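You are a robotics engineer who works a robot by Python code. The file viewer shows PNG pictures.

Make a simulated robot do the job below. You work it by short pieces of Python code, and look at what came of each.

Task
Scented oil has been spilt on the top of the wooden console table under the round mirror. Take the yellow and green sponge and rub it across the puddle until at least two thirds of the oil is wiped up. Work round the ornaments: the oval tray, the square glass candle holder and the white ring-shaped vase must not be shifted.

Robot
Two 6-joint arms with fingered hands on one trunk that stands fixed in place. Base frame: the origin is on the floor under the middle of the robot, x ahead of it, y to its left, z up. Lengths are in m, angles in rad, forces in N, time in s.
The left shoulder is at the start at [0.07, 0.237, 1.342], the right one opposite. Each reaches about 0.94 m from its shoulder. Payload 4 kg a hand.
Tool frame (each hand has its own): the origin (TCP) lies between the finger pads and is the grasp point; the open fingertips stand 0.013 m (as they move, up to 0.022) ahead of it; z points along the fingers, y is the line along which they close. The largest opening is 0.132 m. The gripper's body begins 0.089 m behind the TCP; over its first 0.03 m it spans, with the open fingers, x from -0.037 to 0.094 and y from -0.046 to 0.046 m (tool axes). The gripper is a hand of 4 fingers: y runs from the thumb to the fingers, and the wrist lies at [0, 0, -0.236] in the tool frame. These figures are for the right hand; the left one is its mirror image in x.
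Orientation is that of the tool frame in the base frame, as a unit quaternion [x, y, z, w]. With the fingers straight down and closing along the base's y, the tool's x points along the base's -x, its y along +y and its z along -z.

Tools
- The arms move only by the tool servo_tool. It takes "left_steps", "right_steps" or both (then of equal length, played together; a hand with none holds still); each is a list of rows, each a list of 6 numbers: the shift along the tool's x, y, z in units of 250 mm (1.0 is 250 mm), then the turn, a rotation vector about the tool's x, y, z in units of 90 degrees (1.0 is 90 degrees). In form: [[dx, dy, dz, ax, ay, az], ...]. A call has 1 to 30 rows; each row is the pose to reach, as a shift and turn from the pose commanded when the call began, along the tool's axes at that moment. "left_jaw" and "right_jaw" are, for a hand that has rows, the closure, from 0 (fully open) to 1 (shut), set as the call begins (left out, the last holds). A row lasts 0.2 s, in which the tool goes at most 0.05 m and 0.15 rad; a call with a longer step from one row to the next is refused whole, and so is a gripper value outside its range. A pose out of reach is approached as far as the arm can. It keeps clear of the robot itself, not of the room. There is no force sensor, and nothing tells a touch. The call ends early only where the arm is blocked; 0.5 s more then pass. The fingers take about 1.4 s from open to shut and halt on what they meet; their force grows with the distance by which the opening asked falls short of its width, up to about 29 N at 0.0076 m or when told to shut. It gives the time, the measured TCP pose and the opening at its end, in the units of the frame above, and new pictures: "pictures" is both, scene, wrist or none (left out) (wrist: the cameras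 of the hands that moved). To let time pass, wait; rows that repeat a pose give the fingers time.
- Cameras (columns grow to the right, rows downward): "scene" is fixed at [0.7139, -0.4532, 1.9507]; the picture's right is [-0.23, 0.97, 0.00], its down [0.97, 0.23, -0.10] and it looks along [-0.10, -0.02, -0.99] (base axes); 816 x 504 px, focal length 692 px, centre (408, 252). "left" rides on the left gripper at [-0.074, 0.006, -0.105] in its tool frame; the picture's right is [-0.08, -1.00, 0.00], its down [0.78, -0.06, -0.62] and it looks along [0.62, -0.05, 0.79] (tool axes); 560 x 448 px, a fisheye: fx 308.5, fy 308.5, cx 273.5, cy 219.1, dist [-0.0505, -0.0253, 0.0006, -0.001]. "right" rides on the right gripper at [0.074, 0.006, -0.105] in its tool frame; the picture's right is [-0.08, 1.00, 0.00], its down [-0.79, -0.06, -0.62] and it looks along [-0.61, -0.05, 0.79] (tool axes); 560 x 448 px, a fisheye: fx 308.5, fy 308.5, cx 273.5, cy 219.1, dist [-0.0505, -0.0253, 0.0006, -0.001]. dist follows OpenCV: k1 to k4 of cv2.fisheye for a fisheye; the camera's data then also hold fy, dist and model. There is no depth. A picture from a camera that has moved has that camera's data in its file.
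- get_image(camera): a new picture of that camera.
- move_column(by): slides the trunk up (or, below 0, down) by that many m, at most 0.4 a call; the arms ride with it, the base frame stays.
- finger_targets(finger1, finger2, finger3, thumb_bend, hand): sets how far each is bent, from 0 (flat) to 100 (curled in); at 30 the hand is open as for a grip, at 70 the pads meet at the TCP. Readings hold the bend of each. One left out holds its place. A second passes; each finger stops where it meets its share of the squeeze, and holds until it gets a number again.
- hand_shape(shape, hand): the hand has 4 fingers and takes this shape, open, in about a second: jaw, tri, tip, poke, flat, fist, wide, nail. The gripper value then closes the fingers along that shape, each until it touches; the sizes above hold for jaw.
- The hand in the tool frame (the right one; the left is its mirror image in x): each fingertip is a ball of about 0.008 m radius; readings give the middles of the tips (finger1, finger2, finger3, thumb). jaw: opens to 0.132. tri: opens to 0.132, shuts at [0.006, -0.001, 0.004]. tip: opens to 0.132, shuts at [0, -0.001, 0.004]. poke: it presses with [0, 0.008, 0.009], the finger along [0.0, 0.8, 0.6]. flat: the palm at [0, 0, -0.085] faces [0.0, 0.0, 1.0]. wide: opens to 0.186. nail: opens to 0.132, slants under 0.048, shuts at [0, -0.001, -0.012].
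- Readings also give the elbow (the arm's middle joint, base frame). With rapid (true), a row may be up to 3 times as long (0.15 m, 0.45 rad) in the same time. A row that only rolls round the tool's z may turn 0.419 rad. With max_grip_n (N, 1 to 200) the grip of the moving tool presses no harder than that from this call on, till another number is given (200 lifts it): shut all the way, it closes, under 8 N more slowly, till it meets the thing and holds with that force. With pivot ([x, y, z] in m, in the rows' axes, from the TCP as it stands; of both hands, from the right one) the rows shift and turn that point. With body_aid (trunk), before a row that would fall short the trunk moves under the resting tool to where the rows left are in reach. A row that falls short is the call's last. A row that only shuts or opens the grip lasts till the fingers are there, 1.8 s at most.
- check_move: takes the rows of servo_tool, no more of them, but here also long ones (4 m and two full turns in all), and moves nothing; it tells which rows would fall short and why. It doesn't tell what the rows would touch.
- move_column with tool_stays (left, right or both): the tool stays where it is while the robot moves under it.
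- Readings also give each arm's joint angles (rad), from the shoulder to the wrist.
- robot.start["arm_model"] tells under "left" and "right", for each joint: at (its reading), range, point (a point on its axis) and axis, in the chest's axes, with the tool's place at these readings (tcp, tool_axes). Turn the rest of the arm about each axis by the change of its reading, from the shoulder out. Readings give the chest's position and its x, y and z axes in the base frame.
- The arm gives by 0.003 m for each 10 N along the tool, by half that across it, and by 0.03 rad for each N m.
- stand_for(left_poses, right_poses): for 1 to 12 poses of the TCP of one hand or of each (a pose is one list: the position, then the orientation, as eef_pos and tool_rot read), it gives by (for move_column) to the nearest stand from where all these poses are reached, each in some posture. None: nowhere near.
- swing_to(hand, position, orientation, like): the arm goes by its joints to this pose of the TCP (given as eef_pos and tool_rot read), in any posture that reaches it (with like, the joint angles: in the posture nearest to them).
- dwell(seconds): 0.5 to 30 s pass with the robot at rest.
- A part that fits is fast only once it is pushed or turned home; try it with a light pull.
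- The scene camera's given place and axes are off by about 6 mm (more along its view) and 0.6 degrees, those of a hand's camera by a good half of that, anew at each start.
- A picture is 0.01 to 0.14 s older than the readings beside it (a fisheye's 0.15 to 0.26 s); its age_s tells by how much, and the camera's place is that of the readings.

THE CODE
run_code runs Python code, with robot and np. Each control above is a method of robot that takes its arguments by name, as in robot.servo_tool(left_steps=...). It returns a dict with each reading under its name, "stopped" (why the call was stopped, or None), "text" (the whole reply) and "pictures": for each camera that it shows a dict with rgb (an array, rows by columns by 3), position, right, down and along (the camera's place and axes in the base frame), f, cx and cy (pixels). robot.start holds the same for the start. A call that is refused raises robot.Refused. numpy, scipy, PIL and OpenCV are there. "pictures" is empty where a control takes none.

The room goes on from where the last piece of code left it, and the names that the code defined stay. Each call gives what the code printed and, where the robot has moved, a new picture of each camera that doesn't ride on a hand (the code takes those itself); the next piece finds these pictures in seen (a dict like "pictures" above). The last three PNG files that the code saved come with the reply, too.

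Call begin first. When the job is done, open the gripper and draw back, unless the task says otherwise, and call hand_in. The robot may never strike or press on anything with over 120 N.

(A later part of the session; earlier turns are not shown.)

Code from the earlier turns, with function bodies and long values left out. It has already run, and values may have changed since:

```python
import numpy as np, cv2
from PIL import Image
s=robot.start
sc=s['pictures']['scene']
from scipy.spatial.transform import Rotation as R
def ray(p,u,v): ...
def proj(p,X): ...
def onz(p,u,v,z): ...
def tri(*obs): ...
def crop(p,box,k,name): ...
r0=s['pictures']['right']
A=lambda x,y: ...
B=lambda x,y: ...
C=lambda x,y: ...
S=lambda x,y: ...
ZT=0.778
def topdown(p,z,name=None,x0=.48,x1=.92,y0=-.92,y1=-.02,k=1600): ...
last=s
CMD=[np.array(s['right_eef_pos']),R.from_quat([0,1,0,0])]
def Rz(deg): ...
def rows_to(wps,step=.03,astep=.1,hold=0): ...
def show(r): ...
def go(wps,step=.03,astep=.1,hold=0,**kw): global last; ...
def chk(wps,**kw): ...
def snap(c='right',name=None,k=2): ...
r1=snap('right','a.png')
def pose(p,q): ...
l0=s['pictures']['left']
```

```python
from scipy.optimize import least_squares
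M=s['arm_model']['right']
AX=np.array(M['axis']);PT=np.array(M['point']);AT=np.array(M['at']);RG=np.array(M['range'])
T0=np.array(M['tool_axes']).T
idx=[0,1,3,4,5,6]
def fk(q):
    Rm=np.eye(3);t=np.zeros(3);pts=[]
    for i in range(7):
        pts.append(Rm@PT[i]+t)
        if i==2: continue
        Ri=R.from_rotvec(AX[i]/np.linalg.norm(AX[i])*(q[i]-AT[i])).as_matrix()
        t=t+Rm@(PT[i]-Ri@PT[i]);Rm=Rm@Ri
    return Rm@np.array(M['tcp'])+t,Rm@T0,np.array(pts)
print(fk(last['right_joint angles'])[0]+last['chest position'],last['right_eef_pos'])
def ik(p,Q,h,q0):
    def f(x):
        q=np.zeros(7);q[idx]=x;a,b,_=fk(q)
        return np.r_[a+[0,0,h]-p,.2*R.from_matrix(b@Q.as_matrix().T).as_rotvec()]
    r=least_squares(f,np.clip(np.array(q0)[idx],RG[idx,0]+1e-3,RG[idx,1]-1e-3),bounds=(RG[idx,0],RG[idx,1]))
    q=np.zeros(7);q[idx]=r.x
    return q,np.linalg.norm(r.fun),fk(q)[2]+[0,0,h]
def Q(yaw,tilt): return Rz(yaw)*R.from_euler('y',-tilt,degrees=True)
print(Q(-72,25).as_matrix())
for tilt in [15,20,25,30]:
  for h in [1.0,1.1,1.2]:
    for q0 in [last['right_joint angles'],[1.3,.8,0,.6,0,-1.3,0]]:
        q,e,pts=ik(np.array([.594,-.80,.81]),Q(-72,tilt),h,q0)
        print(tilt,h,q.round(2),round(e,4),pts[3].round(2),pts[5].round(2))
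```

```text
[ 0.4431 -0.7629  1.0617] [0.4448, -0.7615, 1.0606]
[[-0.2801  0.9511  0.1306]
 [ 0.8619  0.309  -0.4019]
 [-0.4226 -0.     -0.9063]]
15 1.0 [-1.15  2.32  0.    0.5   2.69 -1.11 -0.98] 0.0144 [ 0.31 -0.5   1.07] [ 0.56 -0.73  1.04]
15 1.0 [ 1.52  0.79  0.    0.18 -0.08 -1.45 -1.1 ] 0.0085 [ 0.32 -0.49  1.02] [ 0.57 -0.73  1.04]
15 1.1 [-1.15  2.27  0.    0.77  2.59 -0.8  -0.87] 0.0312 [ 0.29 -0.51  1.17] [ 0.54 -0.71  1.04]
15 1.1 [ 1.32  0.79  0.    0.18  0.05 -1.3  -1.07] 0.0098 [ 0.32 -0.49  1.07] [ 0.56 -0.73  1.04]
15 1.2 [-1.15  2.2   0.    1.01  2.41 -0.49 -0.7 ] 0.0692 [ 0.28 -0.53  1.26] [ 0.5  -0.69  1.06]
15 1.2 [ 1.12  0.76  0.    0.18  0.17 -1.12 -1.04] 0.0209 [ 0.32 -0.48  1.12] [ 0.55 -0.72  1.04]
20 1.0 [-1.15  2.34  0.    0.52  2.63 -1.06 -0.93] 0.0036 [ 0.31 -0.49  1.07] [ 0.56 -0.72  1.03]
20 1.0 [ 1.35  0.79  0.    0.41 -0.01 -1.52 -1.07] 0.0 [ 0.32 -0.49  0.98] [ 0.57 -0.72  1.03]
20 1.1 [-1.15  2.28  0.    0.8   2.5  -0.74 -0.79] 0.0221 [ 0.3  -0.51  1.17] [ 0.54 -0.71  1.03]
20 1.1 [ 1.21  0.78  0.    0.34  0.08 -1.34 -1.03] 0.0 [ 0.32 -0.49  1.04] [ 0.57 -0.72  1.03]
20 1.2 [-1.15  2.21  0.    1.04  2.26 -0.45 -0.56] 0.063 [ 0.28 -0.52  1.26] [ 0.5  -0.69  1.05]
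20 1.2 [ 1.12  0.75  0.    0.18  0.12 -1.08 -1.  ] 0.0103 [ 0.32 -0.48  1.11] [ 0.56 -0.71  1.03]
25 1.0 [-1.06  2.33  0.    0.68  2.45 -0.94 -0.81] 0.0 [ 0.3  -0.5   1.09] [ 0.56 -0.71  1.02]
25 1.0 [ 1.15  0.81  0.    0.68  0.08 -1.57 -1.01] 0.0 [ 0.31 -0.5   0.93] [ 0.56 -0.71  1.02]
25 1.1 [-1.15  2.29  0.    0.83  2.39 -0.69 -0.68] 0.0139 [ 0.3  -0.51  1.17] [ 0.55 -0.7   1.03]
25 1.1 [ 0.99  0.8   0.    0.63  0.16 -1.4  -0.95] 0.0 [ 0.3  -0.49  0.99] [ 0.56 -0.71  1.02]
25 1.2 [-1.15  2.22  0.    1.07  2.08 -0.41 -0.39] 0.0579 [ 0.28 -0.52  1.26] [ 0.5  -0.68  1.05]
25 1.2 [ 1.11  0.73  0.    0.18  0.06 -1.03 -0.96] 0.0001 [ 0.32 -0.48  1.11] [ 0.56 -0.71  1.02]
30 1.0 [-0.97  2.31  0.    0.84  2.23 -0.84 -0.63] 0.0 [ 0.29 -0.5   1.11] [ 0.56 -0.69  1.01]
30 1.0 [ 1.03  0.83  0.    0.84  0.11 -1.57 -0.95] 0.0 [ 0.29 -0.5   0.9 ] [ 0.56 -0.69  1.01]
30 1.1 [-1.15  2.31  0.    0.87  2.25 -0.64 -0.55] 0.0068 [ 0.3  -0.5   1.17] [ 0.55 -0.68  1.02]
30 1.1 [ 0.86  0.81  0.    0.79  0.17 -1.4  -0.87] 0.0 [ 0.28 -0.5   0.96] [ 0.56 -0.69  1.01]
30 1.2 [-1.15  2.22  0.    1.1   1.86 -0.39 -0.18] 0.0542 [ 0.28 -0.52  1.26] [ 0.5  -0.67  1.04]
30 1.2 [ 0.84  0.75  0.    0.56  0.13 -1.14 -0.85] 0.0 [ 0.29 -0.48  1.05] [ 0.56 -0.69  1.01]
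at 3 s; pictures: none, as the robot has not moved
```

```python
qn=[1.0,.7,0,.9,0,-1.5,-.8]
for p,Qq,h in [((.42,-.62,1.15),Q(-60,22),1.342),((.45,-.66,1.15),Q(-60,22),1.342),((.45,-.66,.91),Q(-60,22),1.10),((.594,-.8,.88),Q(-72,21),1.1),((.594,-.8,.81),Q(-72,21),1.1),((.58,-.68,.88),Q(-40,21),1.1),((.57,-.56,.81),Q(0,21),1.1),((.57,-.44,.81),Q(0,21),1.1),((.68,-.56,.81),Q(0,21),1.1),((.68,-.44,.81),Q(0,21),1.1),((.57,-.44,.9),Q(0,21),1.1),((.57,-.44,.81),Q(0,21),1.2),((.68,-.56,.81),Q(0,21),1.2),((.68,-.56,.81),Q(0,0),1.1),((.57,-.44,.81),Q(0,0),1.2)]:
    q,e,pts=ik(np.array(p),Qq,h,qn)
    print(p,h,q.round(2),round(e,4),pts[3].round(2),pts[5].round(2))
```

```text
(0.42, -0.62, 1.15) 1.342 [ 0.08  1.57  0.    1.85  1.24 -1.71 -0.26] 0.0402 [ 0.1  -0.59  1.35] [ 0.44 -0.53  1.37]
(0.45, -0.66, 1.15) 1.342 [ 0.08  1.57  0.    1.7   1.24 -1.59 -0.4 ] 0.0238 [ 0.1  -0.59  1.35] [ 0.44 -0.58  1.37]
(0.45, -0.66, 0.91) 1.1 [ 0.09  1.57  0.    1.7   1.24 -1.6  -0.4 ] 0.0237 [ 0.1  -0.59  1.1 ] [ 0.44 -0.58  1.13]
(0.594, -0.8, 0.88) 1.1 [ 1.23  0.8   0.    0.5   0.06 -1.5  -1.04] 0.0 [ 0.32 -0.49  1.05] [ 0.57 -0.72  1.1 ]
(0.594, -0.8, 0.81) 1.1 [ 1.14  0.79  0.    0.43  0.11 -1.37 -1.01] 0.0 [ 0.31 -0.49  1.02] [ 0.57 -0.72  1.03]
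(0.58, -0.68, 0.88) 1.1 [ 0.65  0.96  0.    1.32  0.67 -1.73 -1.16] 0.0 [ 0.22 -0.53  0.96] [ 0.52 -0.63  1.1 ]
(0.57, -0.56, 0.81) 1.1 [ 0.31  1.03  0.    1.61  1.03 -1.54 -1.54] 0.0 [ 0.16 -0.54  0.93] [ 0.49 -0.56  1.03]
(0.57, -0.44, 0.81) 1.1 [ 0.35  0.78  0.    1.86  0.79 -1.76 -1.36] 0.0 [ 0.19 -0.49  0.87] [ 0.49 -0.44  1.03]
(0.68, -0.56, 0.81) 1.1 [ 0.77  0.66  0.    1.15  0.6  -1.63 -1.82] 0.0 [ 0.29 -0.46  0.92] [ 0.6  -0.56  1.03]
(0.68, -0.44, 0.81) 1.1 [ 0.68  0.49  0.    1.44  0.47 -1.76 -1.63] 0.0 [ 0.29 -0.4   0.87] [ 0.6  -0.44  1.03]
(0.57, -0.44, 0.9) 1.1 [ 0.54  0.8   0.    1.88  0.87 -1.96 -1.33] 0.0 [ 0.23 -0.49  0.9 ] [ 0.49 -0.44  1.12]
(0.57, -0.44, 0.81) 1.2 [ 0.21  0.68  0.    1.77  0.67 -1.56 -1.45] 0.0 [ 0.16 -0.46  0.93] [ 0.49 -0.44  1.03]
(0.68, -0.56, 0.81) 1.2 [ 0.67  0.61  0.    1.03  0.59 -1.42 -1.88] 0.0 [ 0.28 -0.44  0.99] [ 0.6  -0.56  1.03]
(0.68, -0.56, 0.81) 1.1 [ 1.2   0.5   0.    0.51  0.18 -1.75 -2.01] 0.0 [ 0.37 -0.41  1.02] [ 0.68 -0.56  1.05]
(0.57, -0.44, 0.81) 1.2 [ 0.49  0.5   0.    1.47  0.48 -1.97 -1.62] 0.0 [ 0.25 -0.41  0.94] [ 0.57 -0.44  1.05]
at 3 s; pictures: none, as the robot has not moved
```

```python
for p,Qq,h in [((.50,-.40,1.05),Q(0,21),1.342),((.50,-.40,1.10),Q(0,21),1.342),((.52,-.45,1.05),Q(0,21),1.342),((.55,-.42,1.08),Q(0,21),1.342),((.55,-.42,1.10),Q(0,30),1.342)]:
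    q,e,pts=ik(np.array(p),Qq,h,[.3,.6,0,1.7,.6,-1.6,-1.4])
    print(p,h,q.round(2),round(e,4),pts[3].round(2),pts[5].round(2))
go([((.45,-.50,1.09),Rz(0))])
print(last['right_joint angles'])
```

```text
(0.5, -0.4, 1.05) 1.342 [ 0.12  0.97  0.    2.15  0.93 -1.67 -1.1 ] 0.0 [ 0.12 -0.53  1.14] [ 0.42 -0.4   1.27]
(0.5, -0.4, 1.1) 1.342 [ 0.23  1.02  0.    2.17  1.03 -1.76 -1.06] 0.0 [ 0.14 -0.54  1.17] [ 0.42 -0.4   1.32]
(0.52, -0.45, 1.05) 1.342 [ 0.12  1.07  0.    2.01  1.02 -1.55 -1.19] 0.0 [ 0.12 -0.55  1.18] [ 0.44 -0.45  1.27]
(0.55, -0.42, 1.08) 1.342 [ 0.35  0.81  0.    1.97  0.85 -1.83 -1.27] 0.0 [ 0.18 -0.5   1.12] [ 0.47 -0.42  1.3 ]
(0.55, -0.42, 1.1) 1.342 [ 0.23  1.    0.    2.08  0.93 -1.57 -1.15] 0.0 [ 0.14 -0.54  1.16] [ 0.43 -0.42  1.3 ]
t 5.4 stopped None pos [ 0.4483 -0.4999  1.0911] err [-0.0017  0.0001  0.0011] rerr [-0.002  0.002 -0.002] gap 0.132 elbow [0.1358, -0.5732, 1.4535]
[-0.3, 1.929, 0.0, 1.892, 1.813, -1.176, -1.243]
at 5 s; pictures: scene
```

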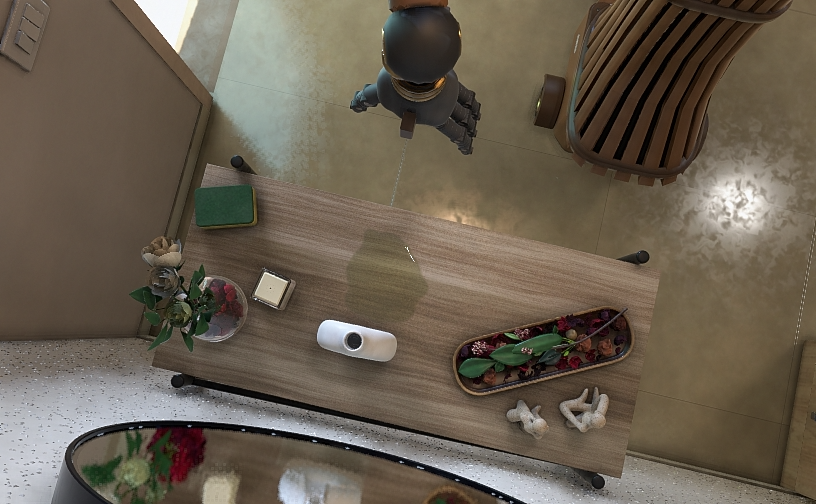

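```python
p=(.52,-.42,1.10);Qq=Q(0,21)
q,e,pts=ik(np.array(p),Qq,1.342,[.3,.6,0,1.7,.6,-1.6,-1.4]);print(q,e)
last=robot.swing_to(hand='right',position=list(p),orientation=[float(a) for a in Qq.as_quat()],like=[float(a) for a in q])
CMD[0]=np.array(p);CMD[1]=Qq;show(last);print(last['right_joint angles'],last['chest position'])
r2=snap('right','a.png')
```

```text
[ 0.2812  0.9823  0.      2.0759  1.0062 -1.7652 -1.148 ] 1.0338767071263402e-09
t 9.2 stopped None pos [ 0.5206 -0.4196  1.1001] err [0.0006 0.0004 0.0001] rerr [0.0039 0.0004 0.0007] gap 0.132 elbow [0.1549, -0.5359, 1.1604]
[0.283, 0.984, 0.0, 2.077, 1.012, -1.765, -1.147] [-0.0002, 0.0003, 1.3433]
at 9 s; pictures: scene, a.png
```

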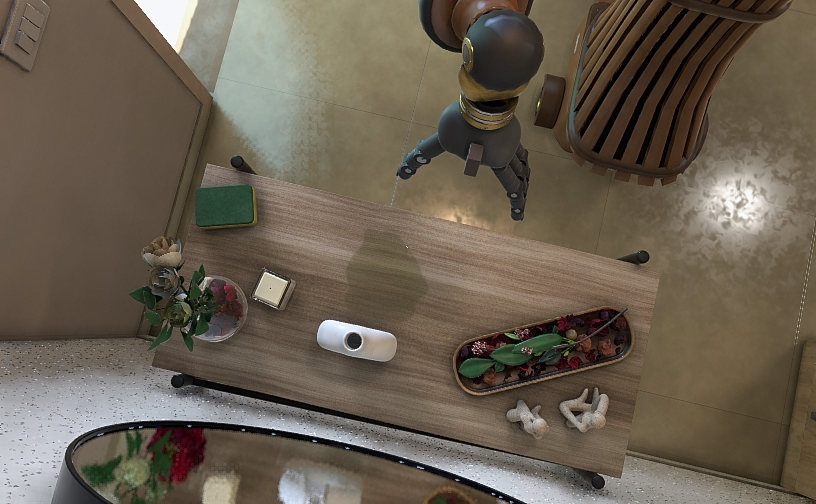

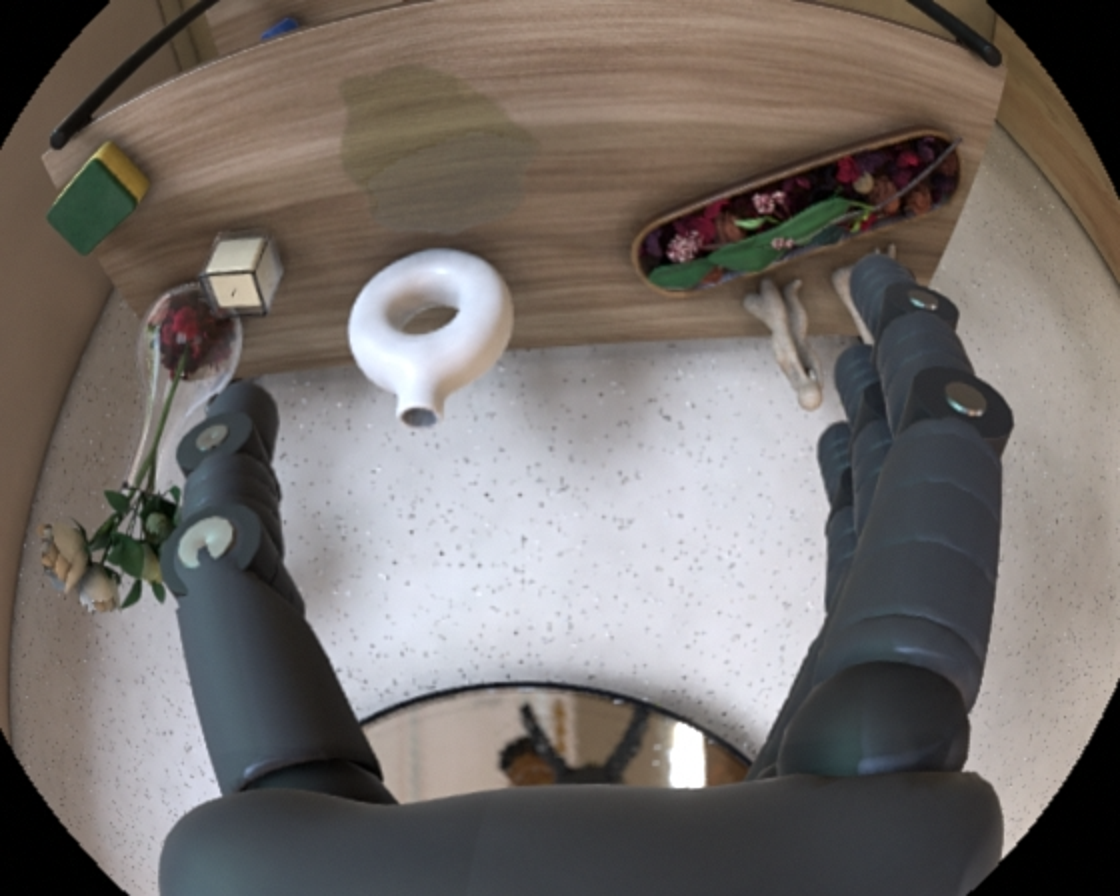

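```python
sc2=seen['scene']
D=lambda p,x,y:(p,x/2-.5,y/2-.5)
print('beige',*tri(D(r2,60,555),B(160,550)))
print('grey',*tri(D(r2,98,590),B(170,705)))
print('green',*tri(D(r2,150,565),B(240,865)))
print('bud',*tri(D(r2,158,525),B(385,795)))
print('vase top',*tri(D(r2,420,416),B(1118,1004)),*tri(D(r2,420,416),A(1133,983)))
def intool(p,pos,q):
    d=dict(p); qi=R.from_quat(q).inv()
    d['position']=qi.apply(np.array(p['position'])-pos)
    for k in ['right','down','along']: d[k]=qi.apply(p[k])
    return d
print('box',*tri((intool(sc,s['right_eef_pos'],s['right_tool_rot']),395,129),(intool(sc,[0.4448,-0.7615,1.0606],[0,1,0,0]),187,88),(intool(sc,last['right_eef_pos'],last['right_tool_rot']),470,172)))
print('ball',*tri((intool(sc,s['right_eef_pos'],s['right_tool_rot']),407,36),(intool(sc,last['right_eef_pos'],last['right_tool_rot']),503,50)))
crop(sc2,(380,0,580,240),4,'a.png')
```

```text
beige [ 0.6958 -0.7813  1.0705] [0.0006, 0.0006]
grey [ 0.7325 -0.7646  1.0822] [0.0003, 0.0003]
green [ 0.7704 -0.7473  1.0458] [0.0016, 0.0016]
bud [ 0.7445 -0.7223  1.023 ] [0.0011, 0.0011]
vase top [ 0.7561 -0.523   0.939 ] [0.0023, 0.0023] [ 0.7505 -0.5189  0.9429] [0.0001, 0.0001]
box [-0.0634 -0.0056 -0.1073] [0.001, 0.0003, 0.0007]
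ball [-0.0101 -0.0044 -0.2366] [0.0013, 0.0013]
at 9 s; pictures: a.png
```

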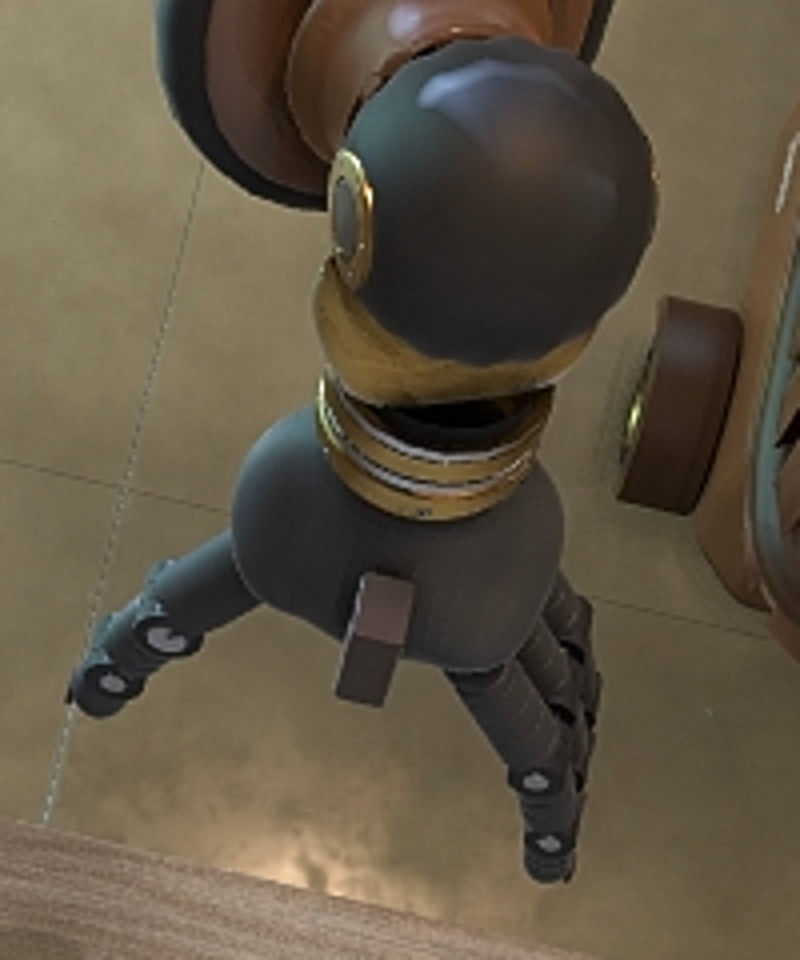

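```python
last=robot.move_column(by=-0.2)
CMD[0]=CMD[0]+[0,0,-.2];show(last);print(last['chest position'],last['left_eef_pos'])
chk([((.56,-.60,.90),Q(-35,21)),((.58,-.72,.89),Q(-72,21)),((.594,-.80,.87),Q(-72,21)),((.594,-.80,.81),Q(-72,21))])
```

```text
t 12.1 stopped None pos [ 0.5198 -0.4196  0.9002] err [-0.0002  0.0004  0.0002] rerr [0.0039 0.0004 0.0007] gap 0.132 elbow [0.1547, -0.5366, 0.9648]
[-0.0002, 0.0005, 1.1437] [0.6987, 0.2367, 0.7519]
every row is in reach
right fingertips at the last pose, as now bent (base frame): [[0.658, -0.758, 0.797], [0.665, -0.779, 0.805], [0.672, -0.799, 0.814], [0.523, -0.824, 0.806]]
at 12 s; pictures: scene
```

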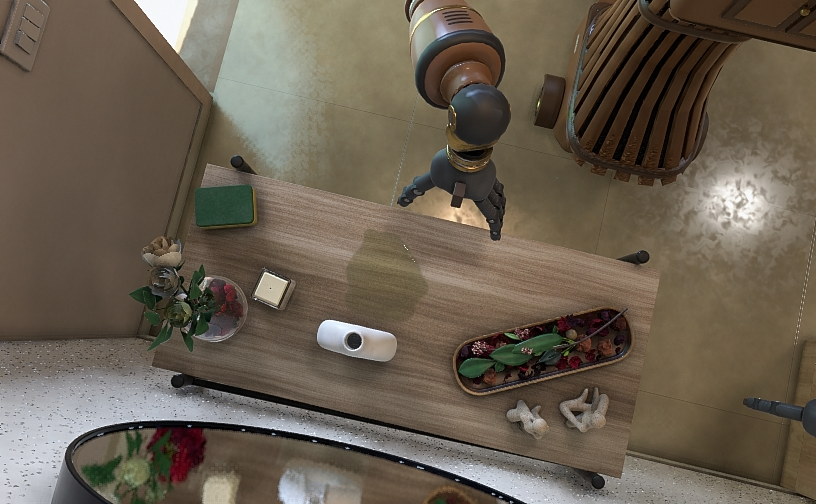

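```python
go([((.55,-.60,.90),Q(-35,21)),((.572,-.735,.885),Q(-72,21))],right_jaw=0.28)
print(last['right_fingertips'],last['right_joint angles'],last['right_bend'])
r3=snap('right','a.png')
```

```text
t 15.4 stopped None pos [ 0.5741 -0.7339  0.8843] err [ 0.0021  0.0011 -0.0007] rerr [0.0059 0.0043 0.0001] gap 0.0952 elbow [0.2609, -0.5081, 0.9973]
[[0.0235, 0.0559, 0.0055], [0.0003, 0.0551, 0.0055], [-0.0234, 0.0546, 0.0062], [-0.0005, -0.057, 0.0039]] [0.78, 0.855, 0.0, 1.056, 0.349, -1.712, -0.799] [41.0, 41.0, 41.0, 42.0]
at 15 s; pictures: scene, a.png
```

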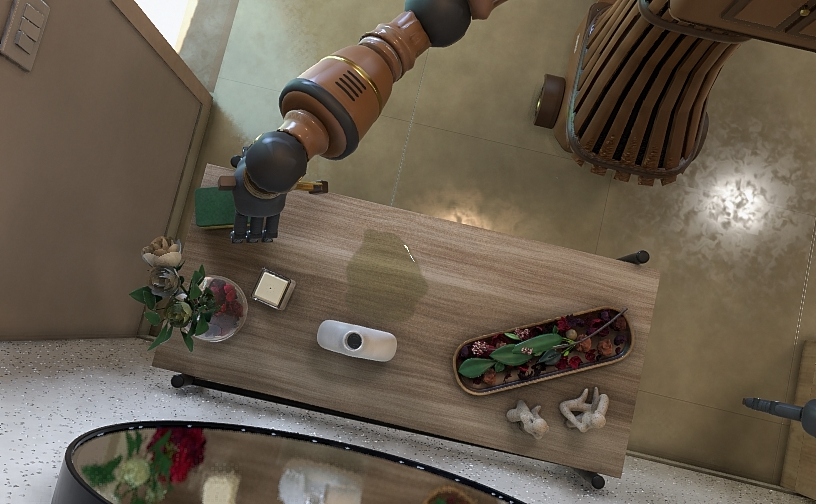

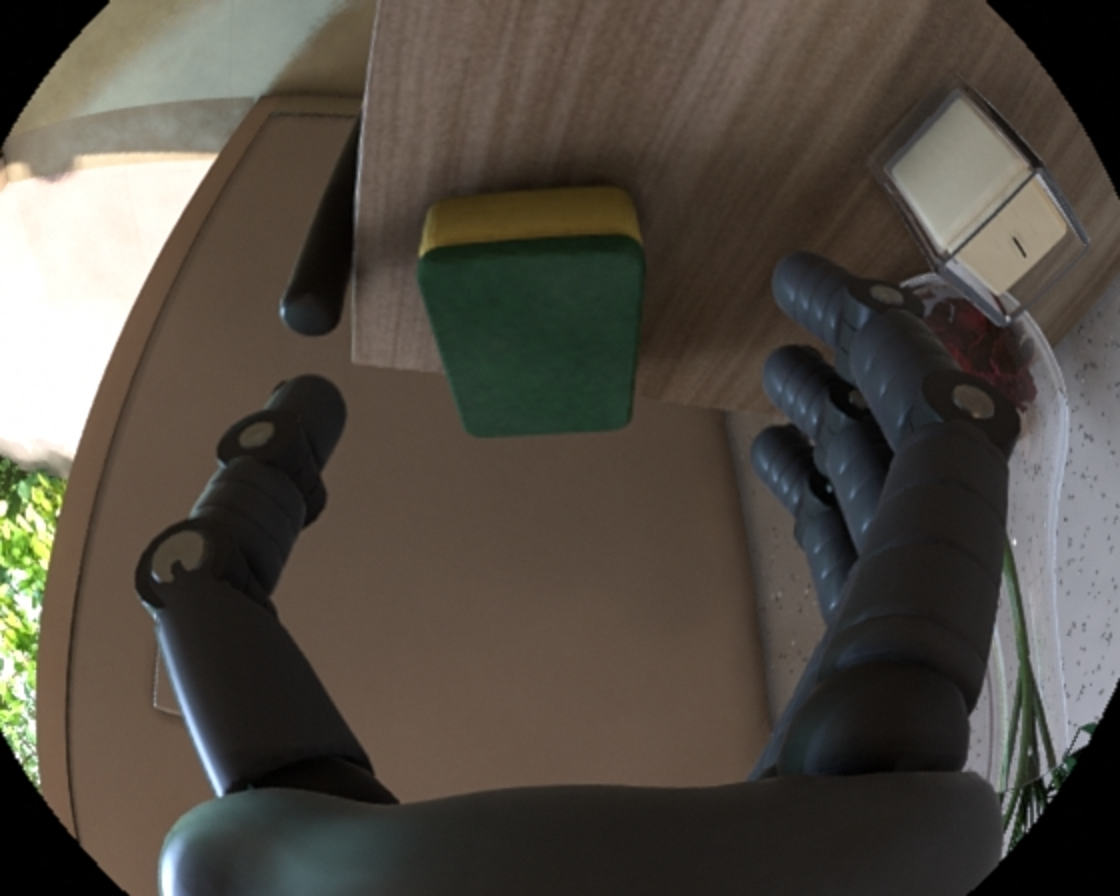

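```python
A1=lambda x,y:(r1,200+x/6-.5,110+y/6-.5)
print('table corner',*tri(D(r3,353,362),A1(107,155)),*tri(D(r3,353,362),A1(107,155),A(107,165),D(r2,42,157),B(386,117)))
print('post',*tri(D(r3,310,312),A1(348,122)),*tri(D(r3,310,312),B(533,105)))
def greenc(p,seed):
    hsv=cv2.cvtColor(cv2.GaussianBlur(p['rgb'],(3,3),0),cv2.COLOR_RGB2HSV)
    m=((hsv[...,0]>48)&(hsv[...,0]<95)&(hsv[...,1]>55)).astype(np.uint8)
    n,l=cv2.connectedComponents(m);m=(l==l[seed[1],seed[0]]).astype(np.uint8)
    return max(cv2.findContours(m,cv2.RETR_EXTERNAL,cv2.CHAIN_APPROX_NONE)[0],key=len)[:,0]
for z in [.803,.808,.813]:
  for n,p,seed in [('sc',sc,(225,207)),('r1',r1,(265,186)),('r2',r2,(45,103)),('r3',r3,(270,165))]:
    c=greenc(p,seed);P=np.array([onz(p,u,v,z)[:2] for u,v in c],np.float32)
    (cx,cy),(w,h),a=cv2.minAreaRect(P*1000);print(z,n,np.round([cx,cy,w,h,a],1))
crop(r3,(190,80,340,230),6,'a.png')
```

```text
table corner [ 0.5166 -0.8429  0.7933] [0.001, 0.001] [ 0.5205 -0.8486  0.7885] [0.0041, 0.0056, 0.0004, 0.0015, 0.008]
post [ 0.5056 -0.7878  0.816 ] [0.001, 0.001] [ 0.5098 -0.7975  0.8081] [0.0056, 0.0056]
0.803 sc [ 593.1 -800.9   64.2   95.1   17.6]
0.803 r1 [ 596.4 -788.4   70.2   99.5   17.7]
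0.803 r2 [ 596.3 -811.9   67.3  101.4   17.7]
0.803 r3 [ 592.6 -813.2   76.9  116.1   17.2]
0.808 sc [ 593.6 -799.4   63.9   94.7   17.6]
0.808 r1 [ 593.3 -788.    69.2   98.1   17.7]
0.808 r2 [ 593.9 -806.5   66.4  100.1   17.7]
0.808 r3 [ 591.1 -807.2   74.4  112.2   17.2]
0.813 sc [ 594.1 -797.9   63.6   94.3   17.6]
0.813 r1 [ 590.2 -787.5   68.3   96.7   17.7]
0.813 r2 [ 591.4 -801.1   65.5   98.7   17.7]
0.813 r3 [ 589.6 -801.3   71.9  108.4   17.2]
at 15 s; pictures: a.png
```

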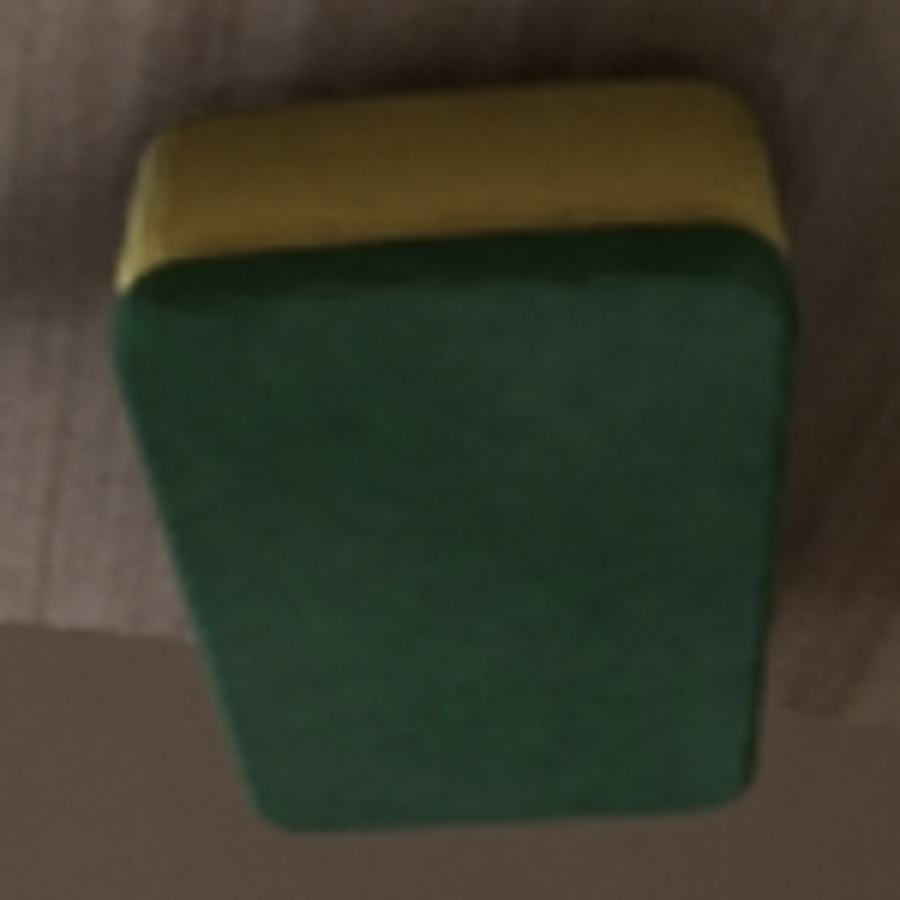

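```python
OBS=dict(corner=[B(386,117),A(107,165),A1(107,155),D(r2,42,157),D(r3,353,362)],
 post=[B(533,105),A(185,135),A1(348,122),D(r2,58,138),D(r3,310,312)],
 wick=[B(702,742),A(640,655),D(r1,693,512),D(r2,234,293),D(r3,1020,247)],
 vase=[B(1118,1004),A(1133,983),D(r2,420,416)],
 post2=[S(1285,513),C(890,205),D(r2,992,55)],
 twig=[S(1253,618),C(828,420),D(r2,958,141)],
 farc=[S(304,732),D(r1,502,603)],
 corner2=[S(1320,543),C(915,210),D(r2,1006,66)],
 pud=[B(1178,450),A(975,175),D(r2,342,80)],
 pink=[S(958,694),C(280,745),D(r2,684,246)])
def adj(p,x):
    e=x[6:12] if p.get('model')=='fisheye' else x[:6]
    Rm=np.stack([p['right'],p['down'],p['along']],1);d=dict(p)
    d['position']=np.array(p['position'])+Rm@e[:3]
    R2=Rm@R.from_rotvec(e[3:]).as_matrix()
    d['right'],d['down'],d['along']=R2.T
    return d
names=list(OBS)
sig=np.array([.005,.005,.01,.008,.008,.008,.003,.003,.003,.005,.005,.005])
def res(x):
    out=list(x[:12]/sig)
    P=x[12:].reshape(-1,3)
    for i,n in enumerate(names):
        for p,u,v in OBS[n]: out+=list((proj(adj(p,x),P[i])[0]-[u,v])/1.0)
    for n in ['farc','corner2','pud']: out.append((P[names.index(n),2]-P[0,2])/.001)
    return np.array(out)
x0=np.r_[np.zeros(12),np.concatenate([tri(*OBS[n])[0] for n in names])]
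sol=least_squares(res,x0,loss='soft_l1');XC=sol.x[:12]
print(XC);cov=np.linalg.inv(sol.jac.T@sol.jac)
for i,n in enumerate(names):print(n,sol.x[12+3*i:15+3*i],np.sqrt(np.diag(cov))[12+3*i:15+3*i])
print(res(sol.x).round(1))
for z in [.815,.82,.825]:
  for n,p,seed in [('sc',sc,(225,207)),('r1',r1,(265,186)),('r2',r2,(45,103)),('r3',r3,(270,165))]:
    c=greenc(p,seed);P=np.array([onz(adj(p,XC),u,v,z)[:2] for u,v in c],np.float32)
    (cx,cy),(w,h),a=cv2.minAreaRect(P*1000);print(z,n,np.round([cx,cy,w,h,a],1))
```

```text
[ 0.0007 -0.0014 -0.0079  0.0052  0.0088  0.0025 -0.0007  0.0007 -0.0014
 -0.0059  0.0027  0.0017]
corner [ 0.5178 -0.8421  0.7967] [0.0013 0.0017 0.003 ]
post [ 0.5065 -0.7872  0.8195] [0.0012 0.0014 0.0029]
wick [ 0.7006 -0.6733  0.8487] [0.0018 0.0016 0.0028]
vase [ 0.7474 -0.5178  0.949 ] [0.0022 0.0016 0.0031]
post2 [ 0.5076 -0.0932  0.8217] [0.0024 0.0036 0.0048]
twig [ 0.5988 -0.1021  0.8206] [0.0028 0.0034 0.0049]
farc [ 0.8687 -0.842   0.7966] [0.0025 0.0025 0.0032]
corner2 [ 0.5196 -0.0509  0.7967] [0.0027 0.0029 0.0032]
pud [ 0.5666 -0.5501  0.7966] [0.0016 0.0016 0.0032]
pink [ 0.7146 -0.326   0.8363] [0.0026 0.0019 0.0039]
[ 0.1 -0.3 -0.8  0.6  1.1  0.3 -0.2  0.2 -0.5 -1.2  0.5  0.3 -0.2 -0.
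 -0.1 -1.2 -0.2  0.6 -0.4 -0.7  0.4 -0.3  0.1  0.2  0.3 -0.8 -0.2  0.4
 -0.   0.2 -0.1  0.1 -0.2  0.1  0.2 -0.1  0.5  0.8 -0.3  0.1 -0.3 -0.1
 -0.3  0.   0.6 -0.3 -0.2  0.2 -0.1  0.2  0.8  0.2 -0.3 -0.3 -0.3  0.2
 -0.3  0.7  1.2 -1.1 -0.2 -0.3  0.3  0.4  0.5 -0.7 -0.3  1.3 -0.4 -0.1
  0.9  0.  -0.1 -0.2 -0.5  0.5 -0.   0.1  0.5 -0.2 -0.4  0.1 -0.2 -0.1
 -0.1]
0.815 sc [ 583.7 -790.1   63.9   94.4   17.5]
0.815 r1 [ 592.5 -787.3   68.6   97.    17.5]
0.815 r2 [ 592.9 -800.2   65.5   98.7   17.8]
0.815 r3 [ 589.6 -801.9   72.   109.6   17.2]
0.82 sc [ 584.3 -788.6   63.7   94.    17.5]
0.82 r1 [ 589.3 -786.8   67.7   95.6   17.5]
0.82 r2 [ 590.4 -794.8   64.5   97.3   17.8]
0.82 r3 [ 588.1 -795.9   69.4  105.7   17.2]
0.825 sc [ 584.8 -787.2   63.4   93.6   17.5]
0.825 r1 [ 586.2 -786.4   66.7   94.2   17.5]
0.825 r2 [ 587.9 -789.4   63.6   95.9   17.8]
0.825 r3 [ 586.6 -789.9   66.9  101.8   17.2]
at 15 s; pictures: none, as the robot has not moved
```

```python
ZT=0.797
for tilt in [13,15,17,19]:
  for h in [1.04,1.08,1.12]:
    o=[]
    for z in [.82,.87]:
        q,e,pts=ik(np.array([.586,-.787,z]),Q(-72.5,tilt),h,[1.2,.8,0,.5,0,-1.4,-1]);o+=[q.round(2),round(e,4)]
    print(tilt,h,*o)
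last=robot.move_column(by=-0.05,tool_stays='right');show(last);print(last['chest position'],last['left_eef_pos'])
chk([((.586,-.787,.865),Q(-72.5,16)),((.586,-.787,.82),Q(-72.5,16))])
```

```text
13 1.04 [ 1.47  0.79  0.    0.18 -0.03 -1.46 -1.08] 0.003 [ 1.57  0.78  0.    0.18 -0.1  -1.53 -1.1 ] 0.0045
13 1.08 [ 1.39  0.79  0.    0.18  0.02 -1.41 -1.07] 0.0034 [ 1.49  0.79  0.    0.18 -0.05 -1.48 -1.09] 0.0031
13 1.12 [ 1.31  0.78  0.    0.18  0.08 -1.34 -1.06] 0.0053 [ 1.41  0.79  0.    0.18  0.01 -1.42 -1.08] 0.0031
15 1.04 [ 1.35  0.79  0.    0.35  0.04 -1.53 -1.07] 0.0 [ 1.53  0.78  0.    0.23 -0.09 -1.54 -1.09] 0.0
15 1.08 [ 1.28  0.79  0.    0.33  0.08 -1.46 -1.05] 0.0 [ 1.37  0.79  0.    0.34  0.02 -1.54 -1.07] 0.0
15 1.12 [ 1.3   0.78  0.    0.18  0.06 -1.33 -1.05] 0.0007 [ 1.29  0.79  0.    0.34  0.07 -1.48 -1.05] 0.0
17 1.04 [ 1.23  0.81  0.    0.51  0.1  -1.58 -1.04] 0.0 [ 1.36  0.8   0.    0.47  0.01 -1.63 -1.07] 0.0
17 1.08 [ 1.16  0.8   0.    0.5   0.14 -1.51 -1.02] 0.0 [ 1.25  0.8   0.    0.51  0.08 -1.59 -1.04] 0.0
17 1.12 [ 1.13  0.79  0.    0.43  0.16 -1.42 -1.01] 0.0 [ 1.18  0.8   0.    0.5   0.13 -1.53 -1.02] 0.0
19 1.04 [ 1.15  0.81  0.    0.61  0.13 -1.6  -1.01] 0.0 [ 1.28  0.81  0.    0.59  0.05 -1.66 -1.05] 0.0
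19 1.08 [ 1.08  0.81  0.    0.6   0.17 -1.53 -0.99] 0.0 [ 1.18  0.81  0.    0.61  0.12 -1.61 -1.02] 0.0
19 1.12 [ 1.04  0.8   0.    0.55  0.19 -1.45 -0.97] 0.0 [ 1.1   0.81  0.    0.61  0.16 -1.55 -0.99] 0.0
t 16.9 stopped None pos [ 0.5729 -0.7337  0.8874] err [0.0009 0.0013 0.0024] rerr [0.0047 0.0027 0.0003] gap 0.0952 elbow [0.2648, -0.5073, 0.9668]
[0.0006, 0.0003, 1.0949] [0.6986, 0.2381, 0.7004]
every row is in reach
right fingertips at the last pose, as now bent (base frame): [[0.634, -0.75, 0.808], [0.641, -0.771, 0.814], [0.648, -0.792, 0.821], [0.534, -0.804, 0.816]]
at 17 s; pictures: scene
```

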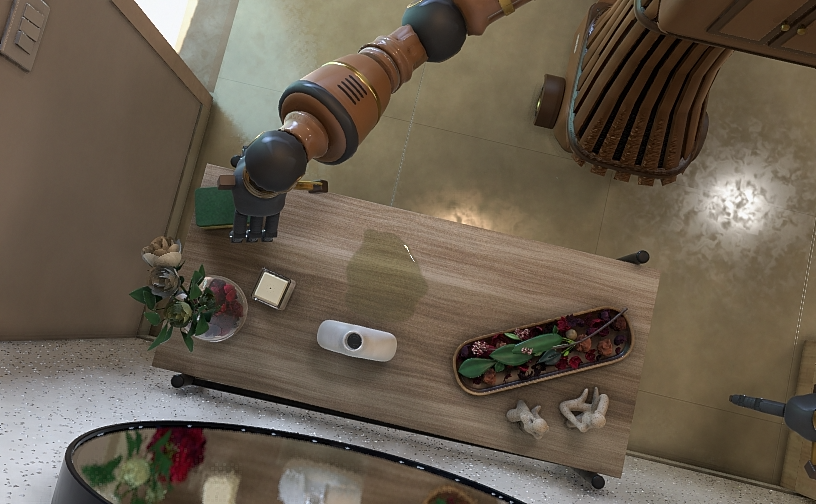

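```python
TILT=16
go([((.586,-.787,.862),Q(-72.5,TILT))],step=.015,hold=2,right_jaw=0.35)
print(last['right_fingertips'],last['right_joint angles'])
robot.dwell(seconds=.5)
r4=snap('right','a.png')
for z in [.822,.826,.83]:
  for n,p,seed in [('r3',r3,(270,165)),('r4',r4,(270,165))]:
    c=greenc(p,seed);P=np.array([onz(adj(p,XC),u,v,z)[:2] for u,v in c],np.float32)
    (cx,cy),(w,h),a=cv2.minAreaRect(P*1000);print(z,n,np.round([cx,cy,w,h,a],1))
```

```text
t 18.6 stopped None pos [ 0.586  -0.786   0.8616] err [ 0.      0.001  -0.0004] rerr [ 0.0014 -0.0031 -0.0026] gap 0.0847 elbow [0.3169, -0.4943, 1.0436]
[[0.0234, 0.0511, 0.0061], [-0.0008, 0.051, 0.0055], [-0.0234, 0.051, 0.0058], [-0.0005, -0.0515, 0.0042]] [1.243, 0.799, 0.0, 0.457, 0.096, -1.548, -1.037]
0.822 r3 [ 587.5 -793.5   68.4  104.2   17.2]
0.822 r4 [ 588.7 -792.4   69.6  104.5   17.6]
0.826 r3 [ 586.3 -788.7   66.4  101.1   17.2]
0.826 r4 [ 587.9 -788.9   67.3  101.1   17.6]
0.83 r3 [ 585.  -783.9   64.3   98.    17.2]
0.83 r4 [ 587.1 -785.5   64.9   97.6   17.6]
at 19 s; pictures: scene, a.png
```

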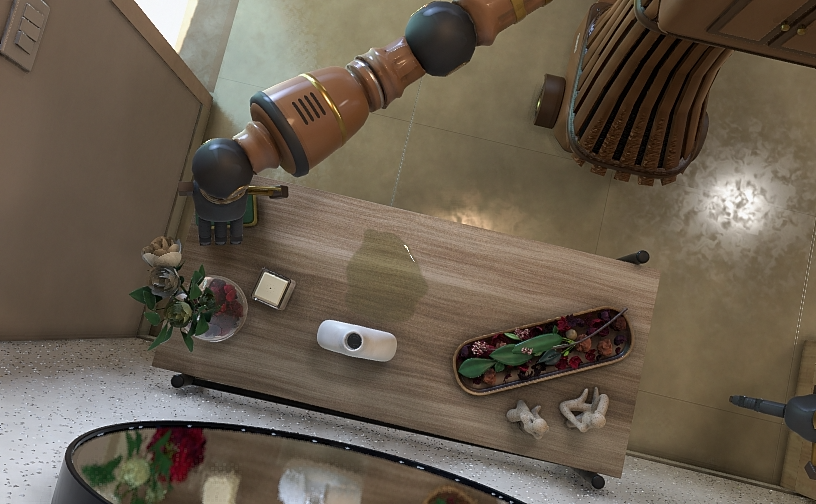

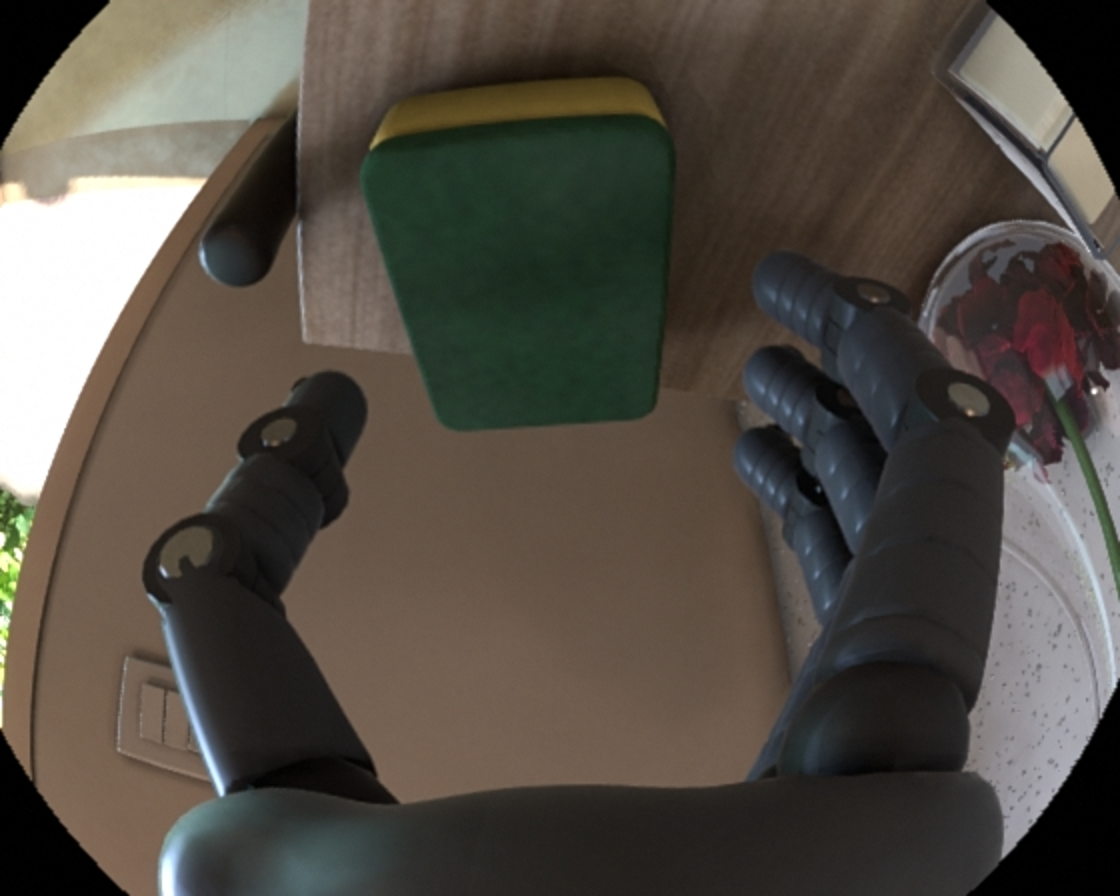

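```python
go([((.5865,-.785,.825),Q(-72.5,TILT))],step=.008,hold=2)
print(last['right_fingertips'],last['right_joint angles'])
robot.dwell(seconds=.5)
r5=snap('right','a.png')
for z in [.826,.83,.834]:
  for n,p,seed in [('r4',r4,(270,165)),('r5',r5,(270,165))]:
    c=greenc(p,seed);P=np.array([onz(adj(p,XC),u,v,z)[:2] for u,v in c],np.float32)
    (cx,cy),(w,h),a=cv2.minAreaRect(P*1000);print(z,n,np.round([cx,cy,w,h,a],1))
```

```text
t 21.2 stopped None pos [ 0.5882 -0.7836  0.8229] err [ 0.0017  0.0014 -0.0021] rerr [ 0.0014 -0.0031 -0.0026] gap 0.0847 elbow [0.3138, -0.4932, 1.0289]
[[0.0234, 0.0511, 0.0061], [-0.0008, 0.051, 0.0055], [-0.0234, 0.051, 0.0058], [-0.0005, -0.0515, 0.0042]] [1.175, 0.798, 0.0, 0.449, 0.14, -1.491, -1.018]
0.826 r4 [ 587.9 -788.9   67.3  101.1   17.6]
0.826 r5 [ 587.2 -788.5   68.1  104.3   17.5]
0.83 r4 [ 587.1 -785.5   64.9   97.6   17.6]
0.83 r5 [ 586.  -783.4   64.6   99.    17.5]
0.834 r4 [ 586.3 -782.    62.6   94.1   17.6]
0.834 r5 [ 584.7 -778.2   61.1   93.7   17.5]
at 22 s; pictures: scene, a.png
```

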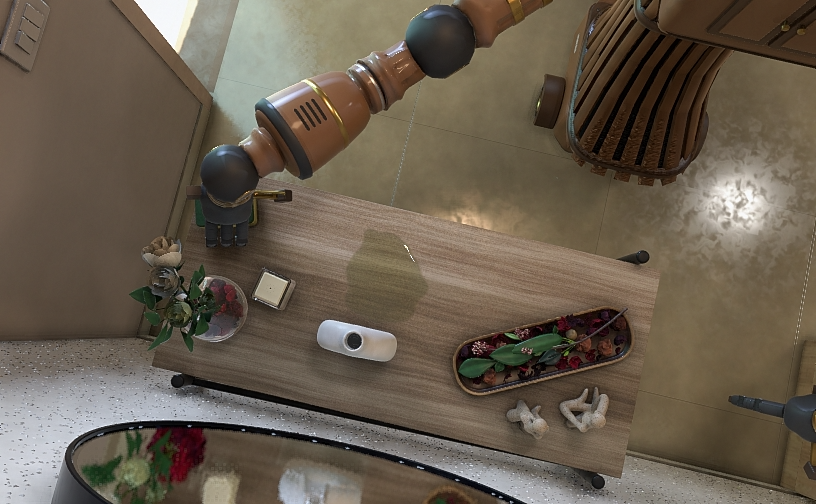

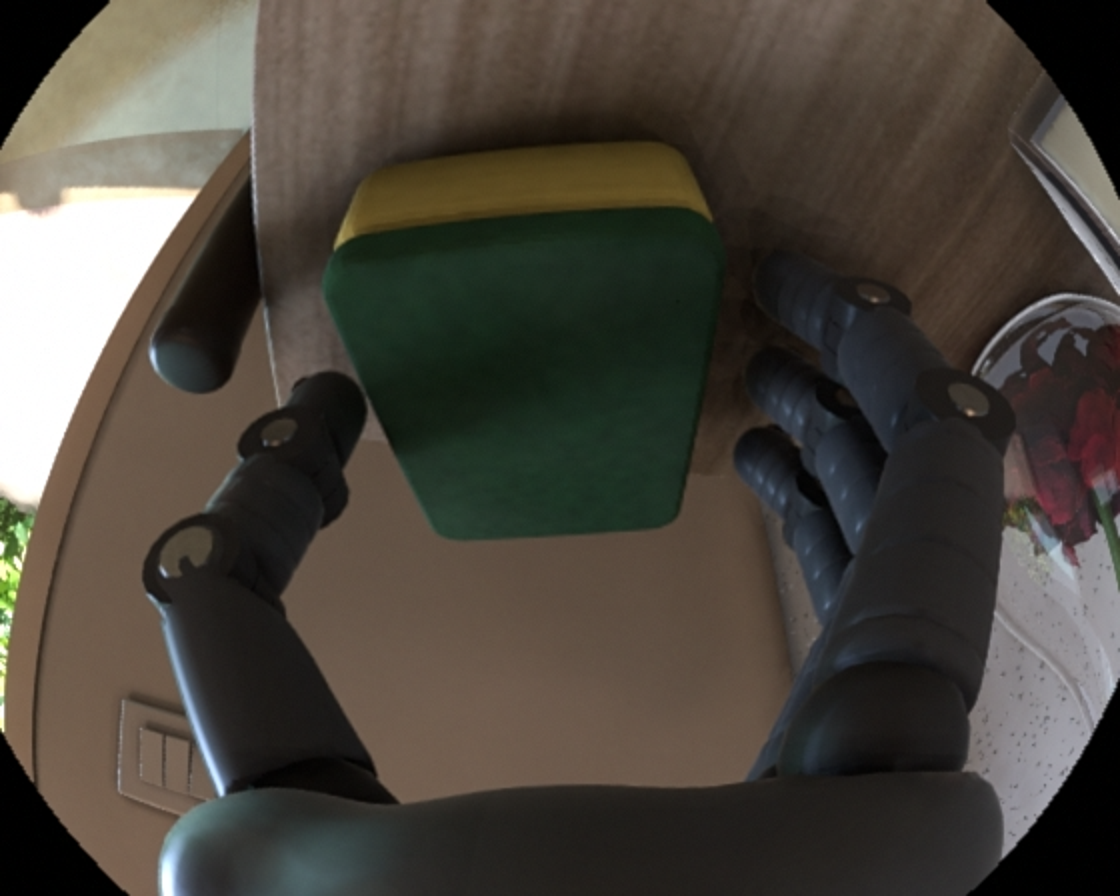

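```python
go([((.585,-.785,.8265),Q(-72.5,TILT))],hold=1)
go([(CMD[0].copy(),None)],hold=7,right_jaw=1.0,max_grip_n=22)
print(last['right_fingertips'],last['right_bend'])
r6=snap('right','a.png')
```

```text
t 22.5 stopped None pos [ 0.587  -0.7829  0.8253] err [ 0.002   0.0021 -0.0012] rerr [ 0.0007 -0.0002 -0.0014] gap 0.0847 elbow [0.3112, -0.4928, 1.0202]
t 26.0 stopped None pos [ 0.5866 -0.783   0.8255] err [ 0.0016  0.002  -0.001 ] rerr [ 0.0007 -0.0002 -0.0014] gap 0.041 elbow [0.3106, -0.4939, 1.0228]
[[0.0234, 0.0135, 0.0062], [0.0006, 0.0129, 0.0063], [-0.0221, 0.0121, 0.0052], [-0.0004, -0.0524, 0.0029]] [67.0, 67.0, 67.0, 46.0]
at 26 s; pictures: scene, a.png
```

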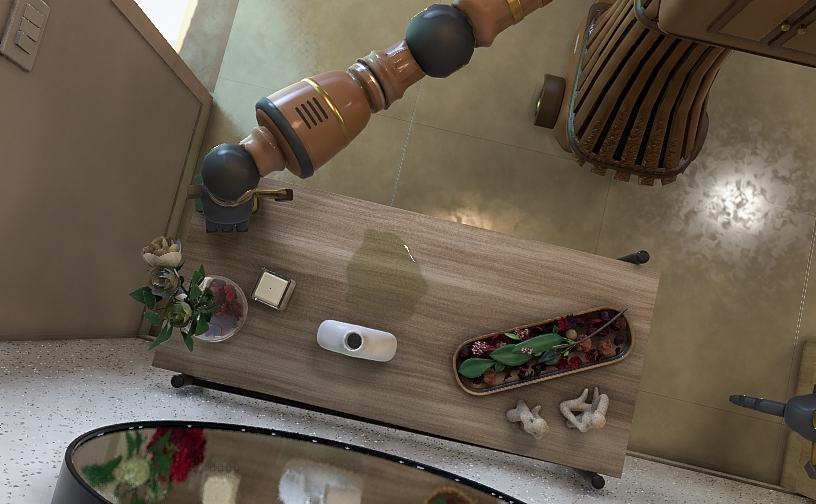

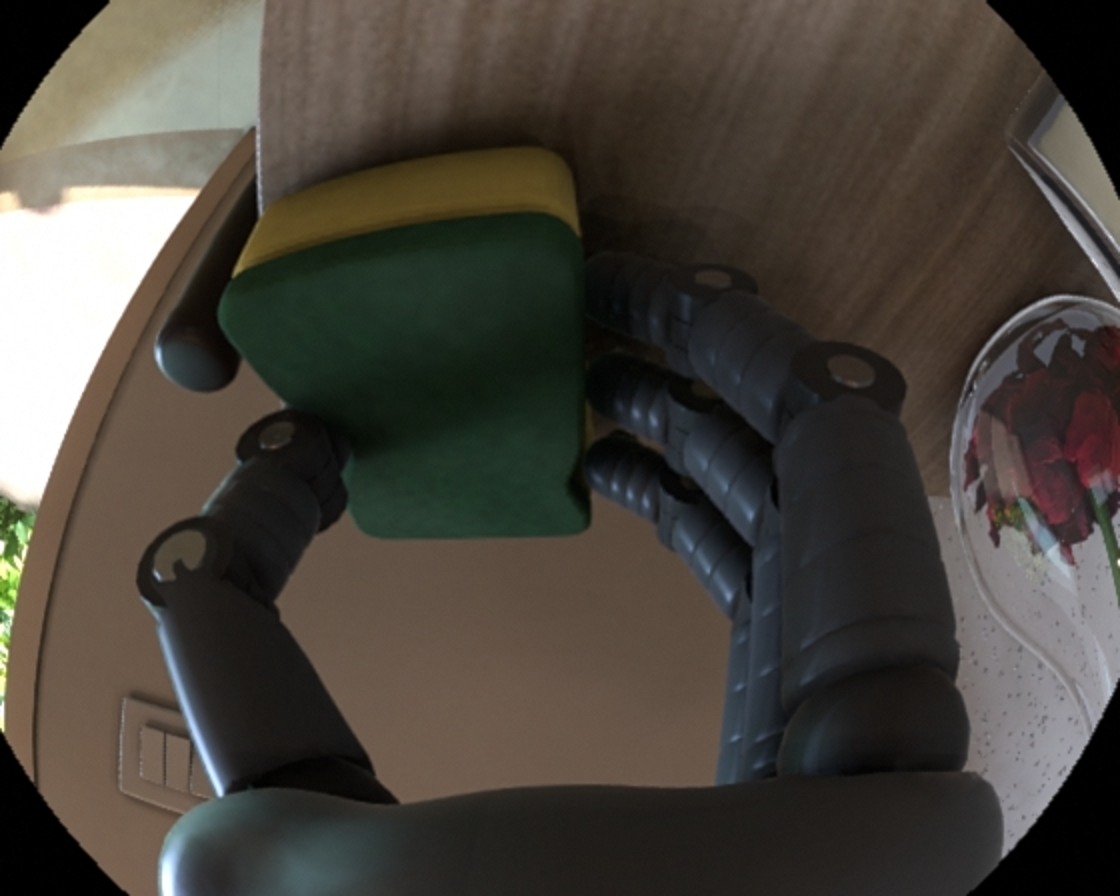

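```python
go([((.587,-.783,.875),Q(-72.5,TILT))],step=.008,hold=2)
print(last['right_fingertips'],last['right_bend'])
r7=snap('right','a.png')
```

```text
t 28.6 stopped None pos [ 0.5899 -0.7819  0.8752] err [0.0029 0.0011 0.0002] rerr [ 0.0012 -0.0029 -0.001 ] gap 0.0197 elbow [0.3161, -0.4906, 1.0479]
[[0.0228, -0.0017, 0.0044], [0.0006, -0.0005, 0.005], [-0.0232, -0.0029, 0.0041], [0.0004, -0.0366, 0.0023]] [74.0, 73.0, 74.0, 53.0]
at 29 s; pictures: scene, a.png
```

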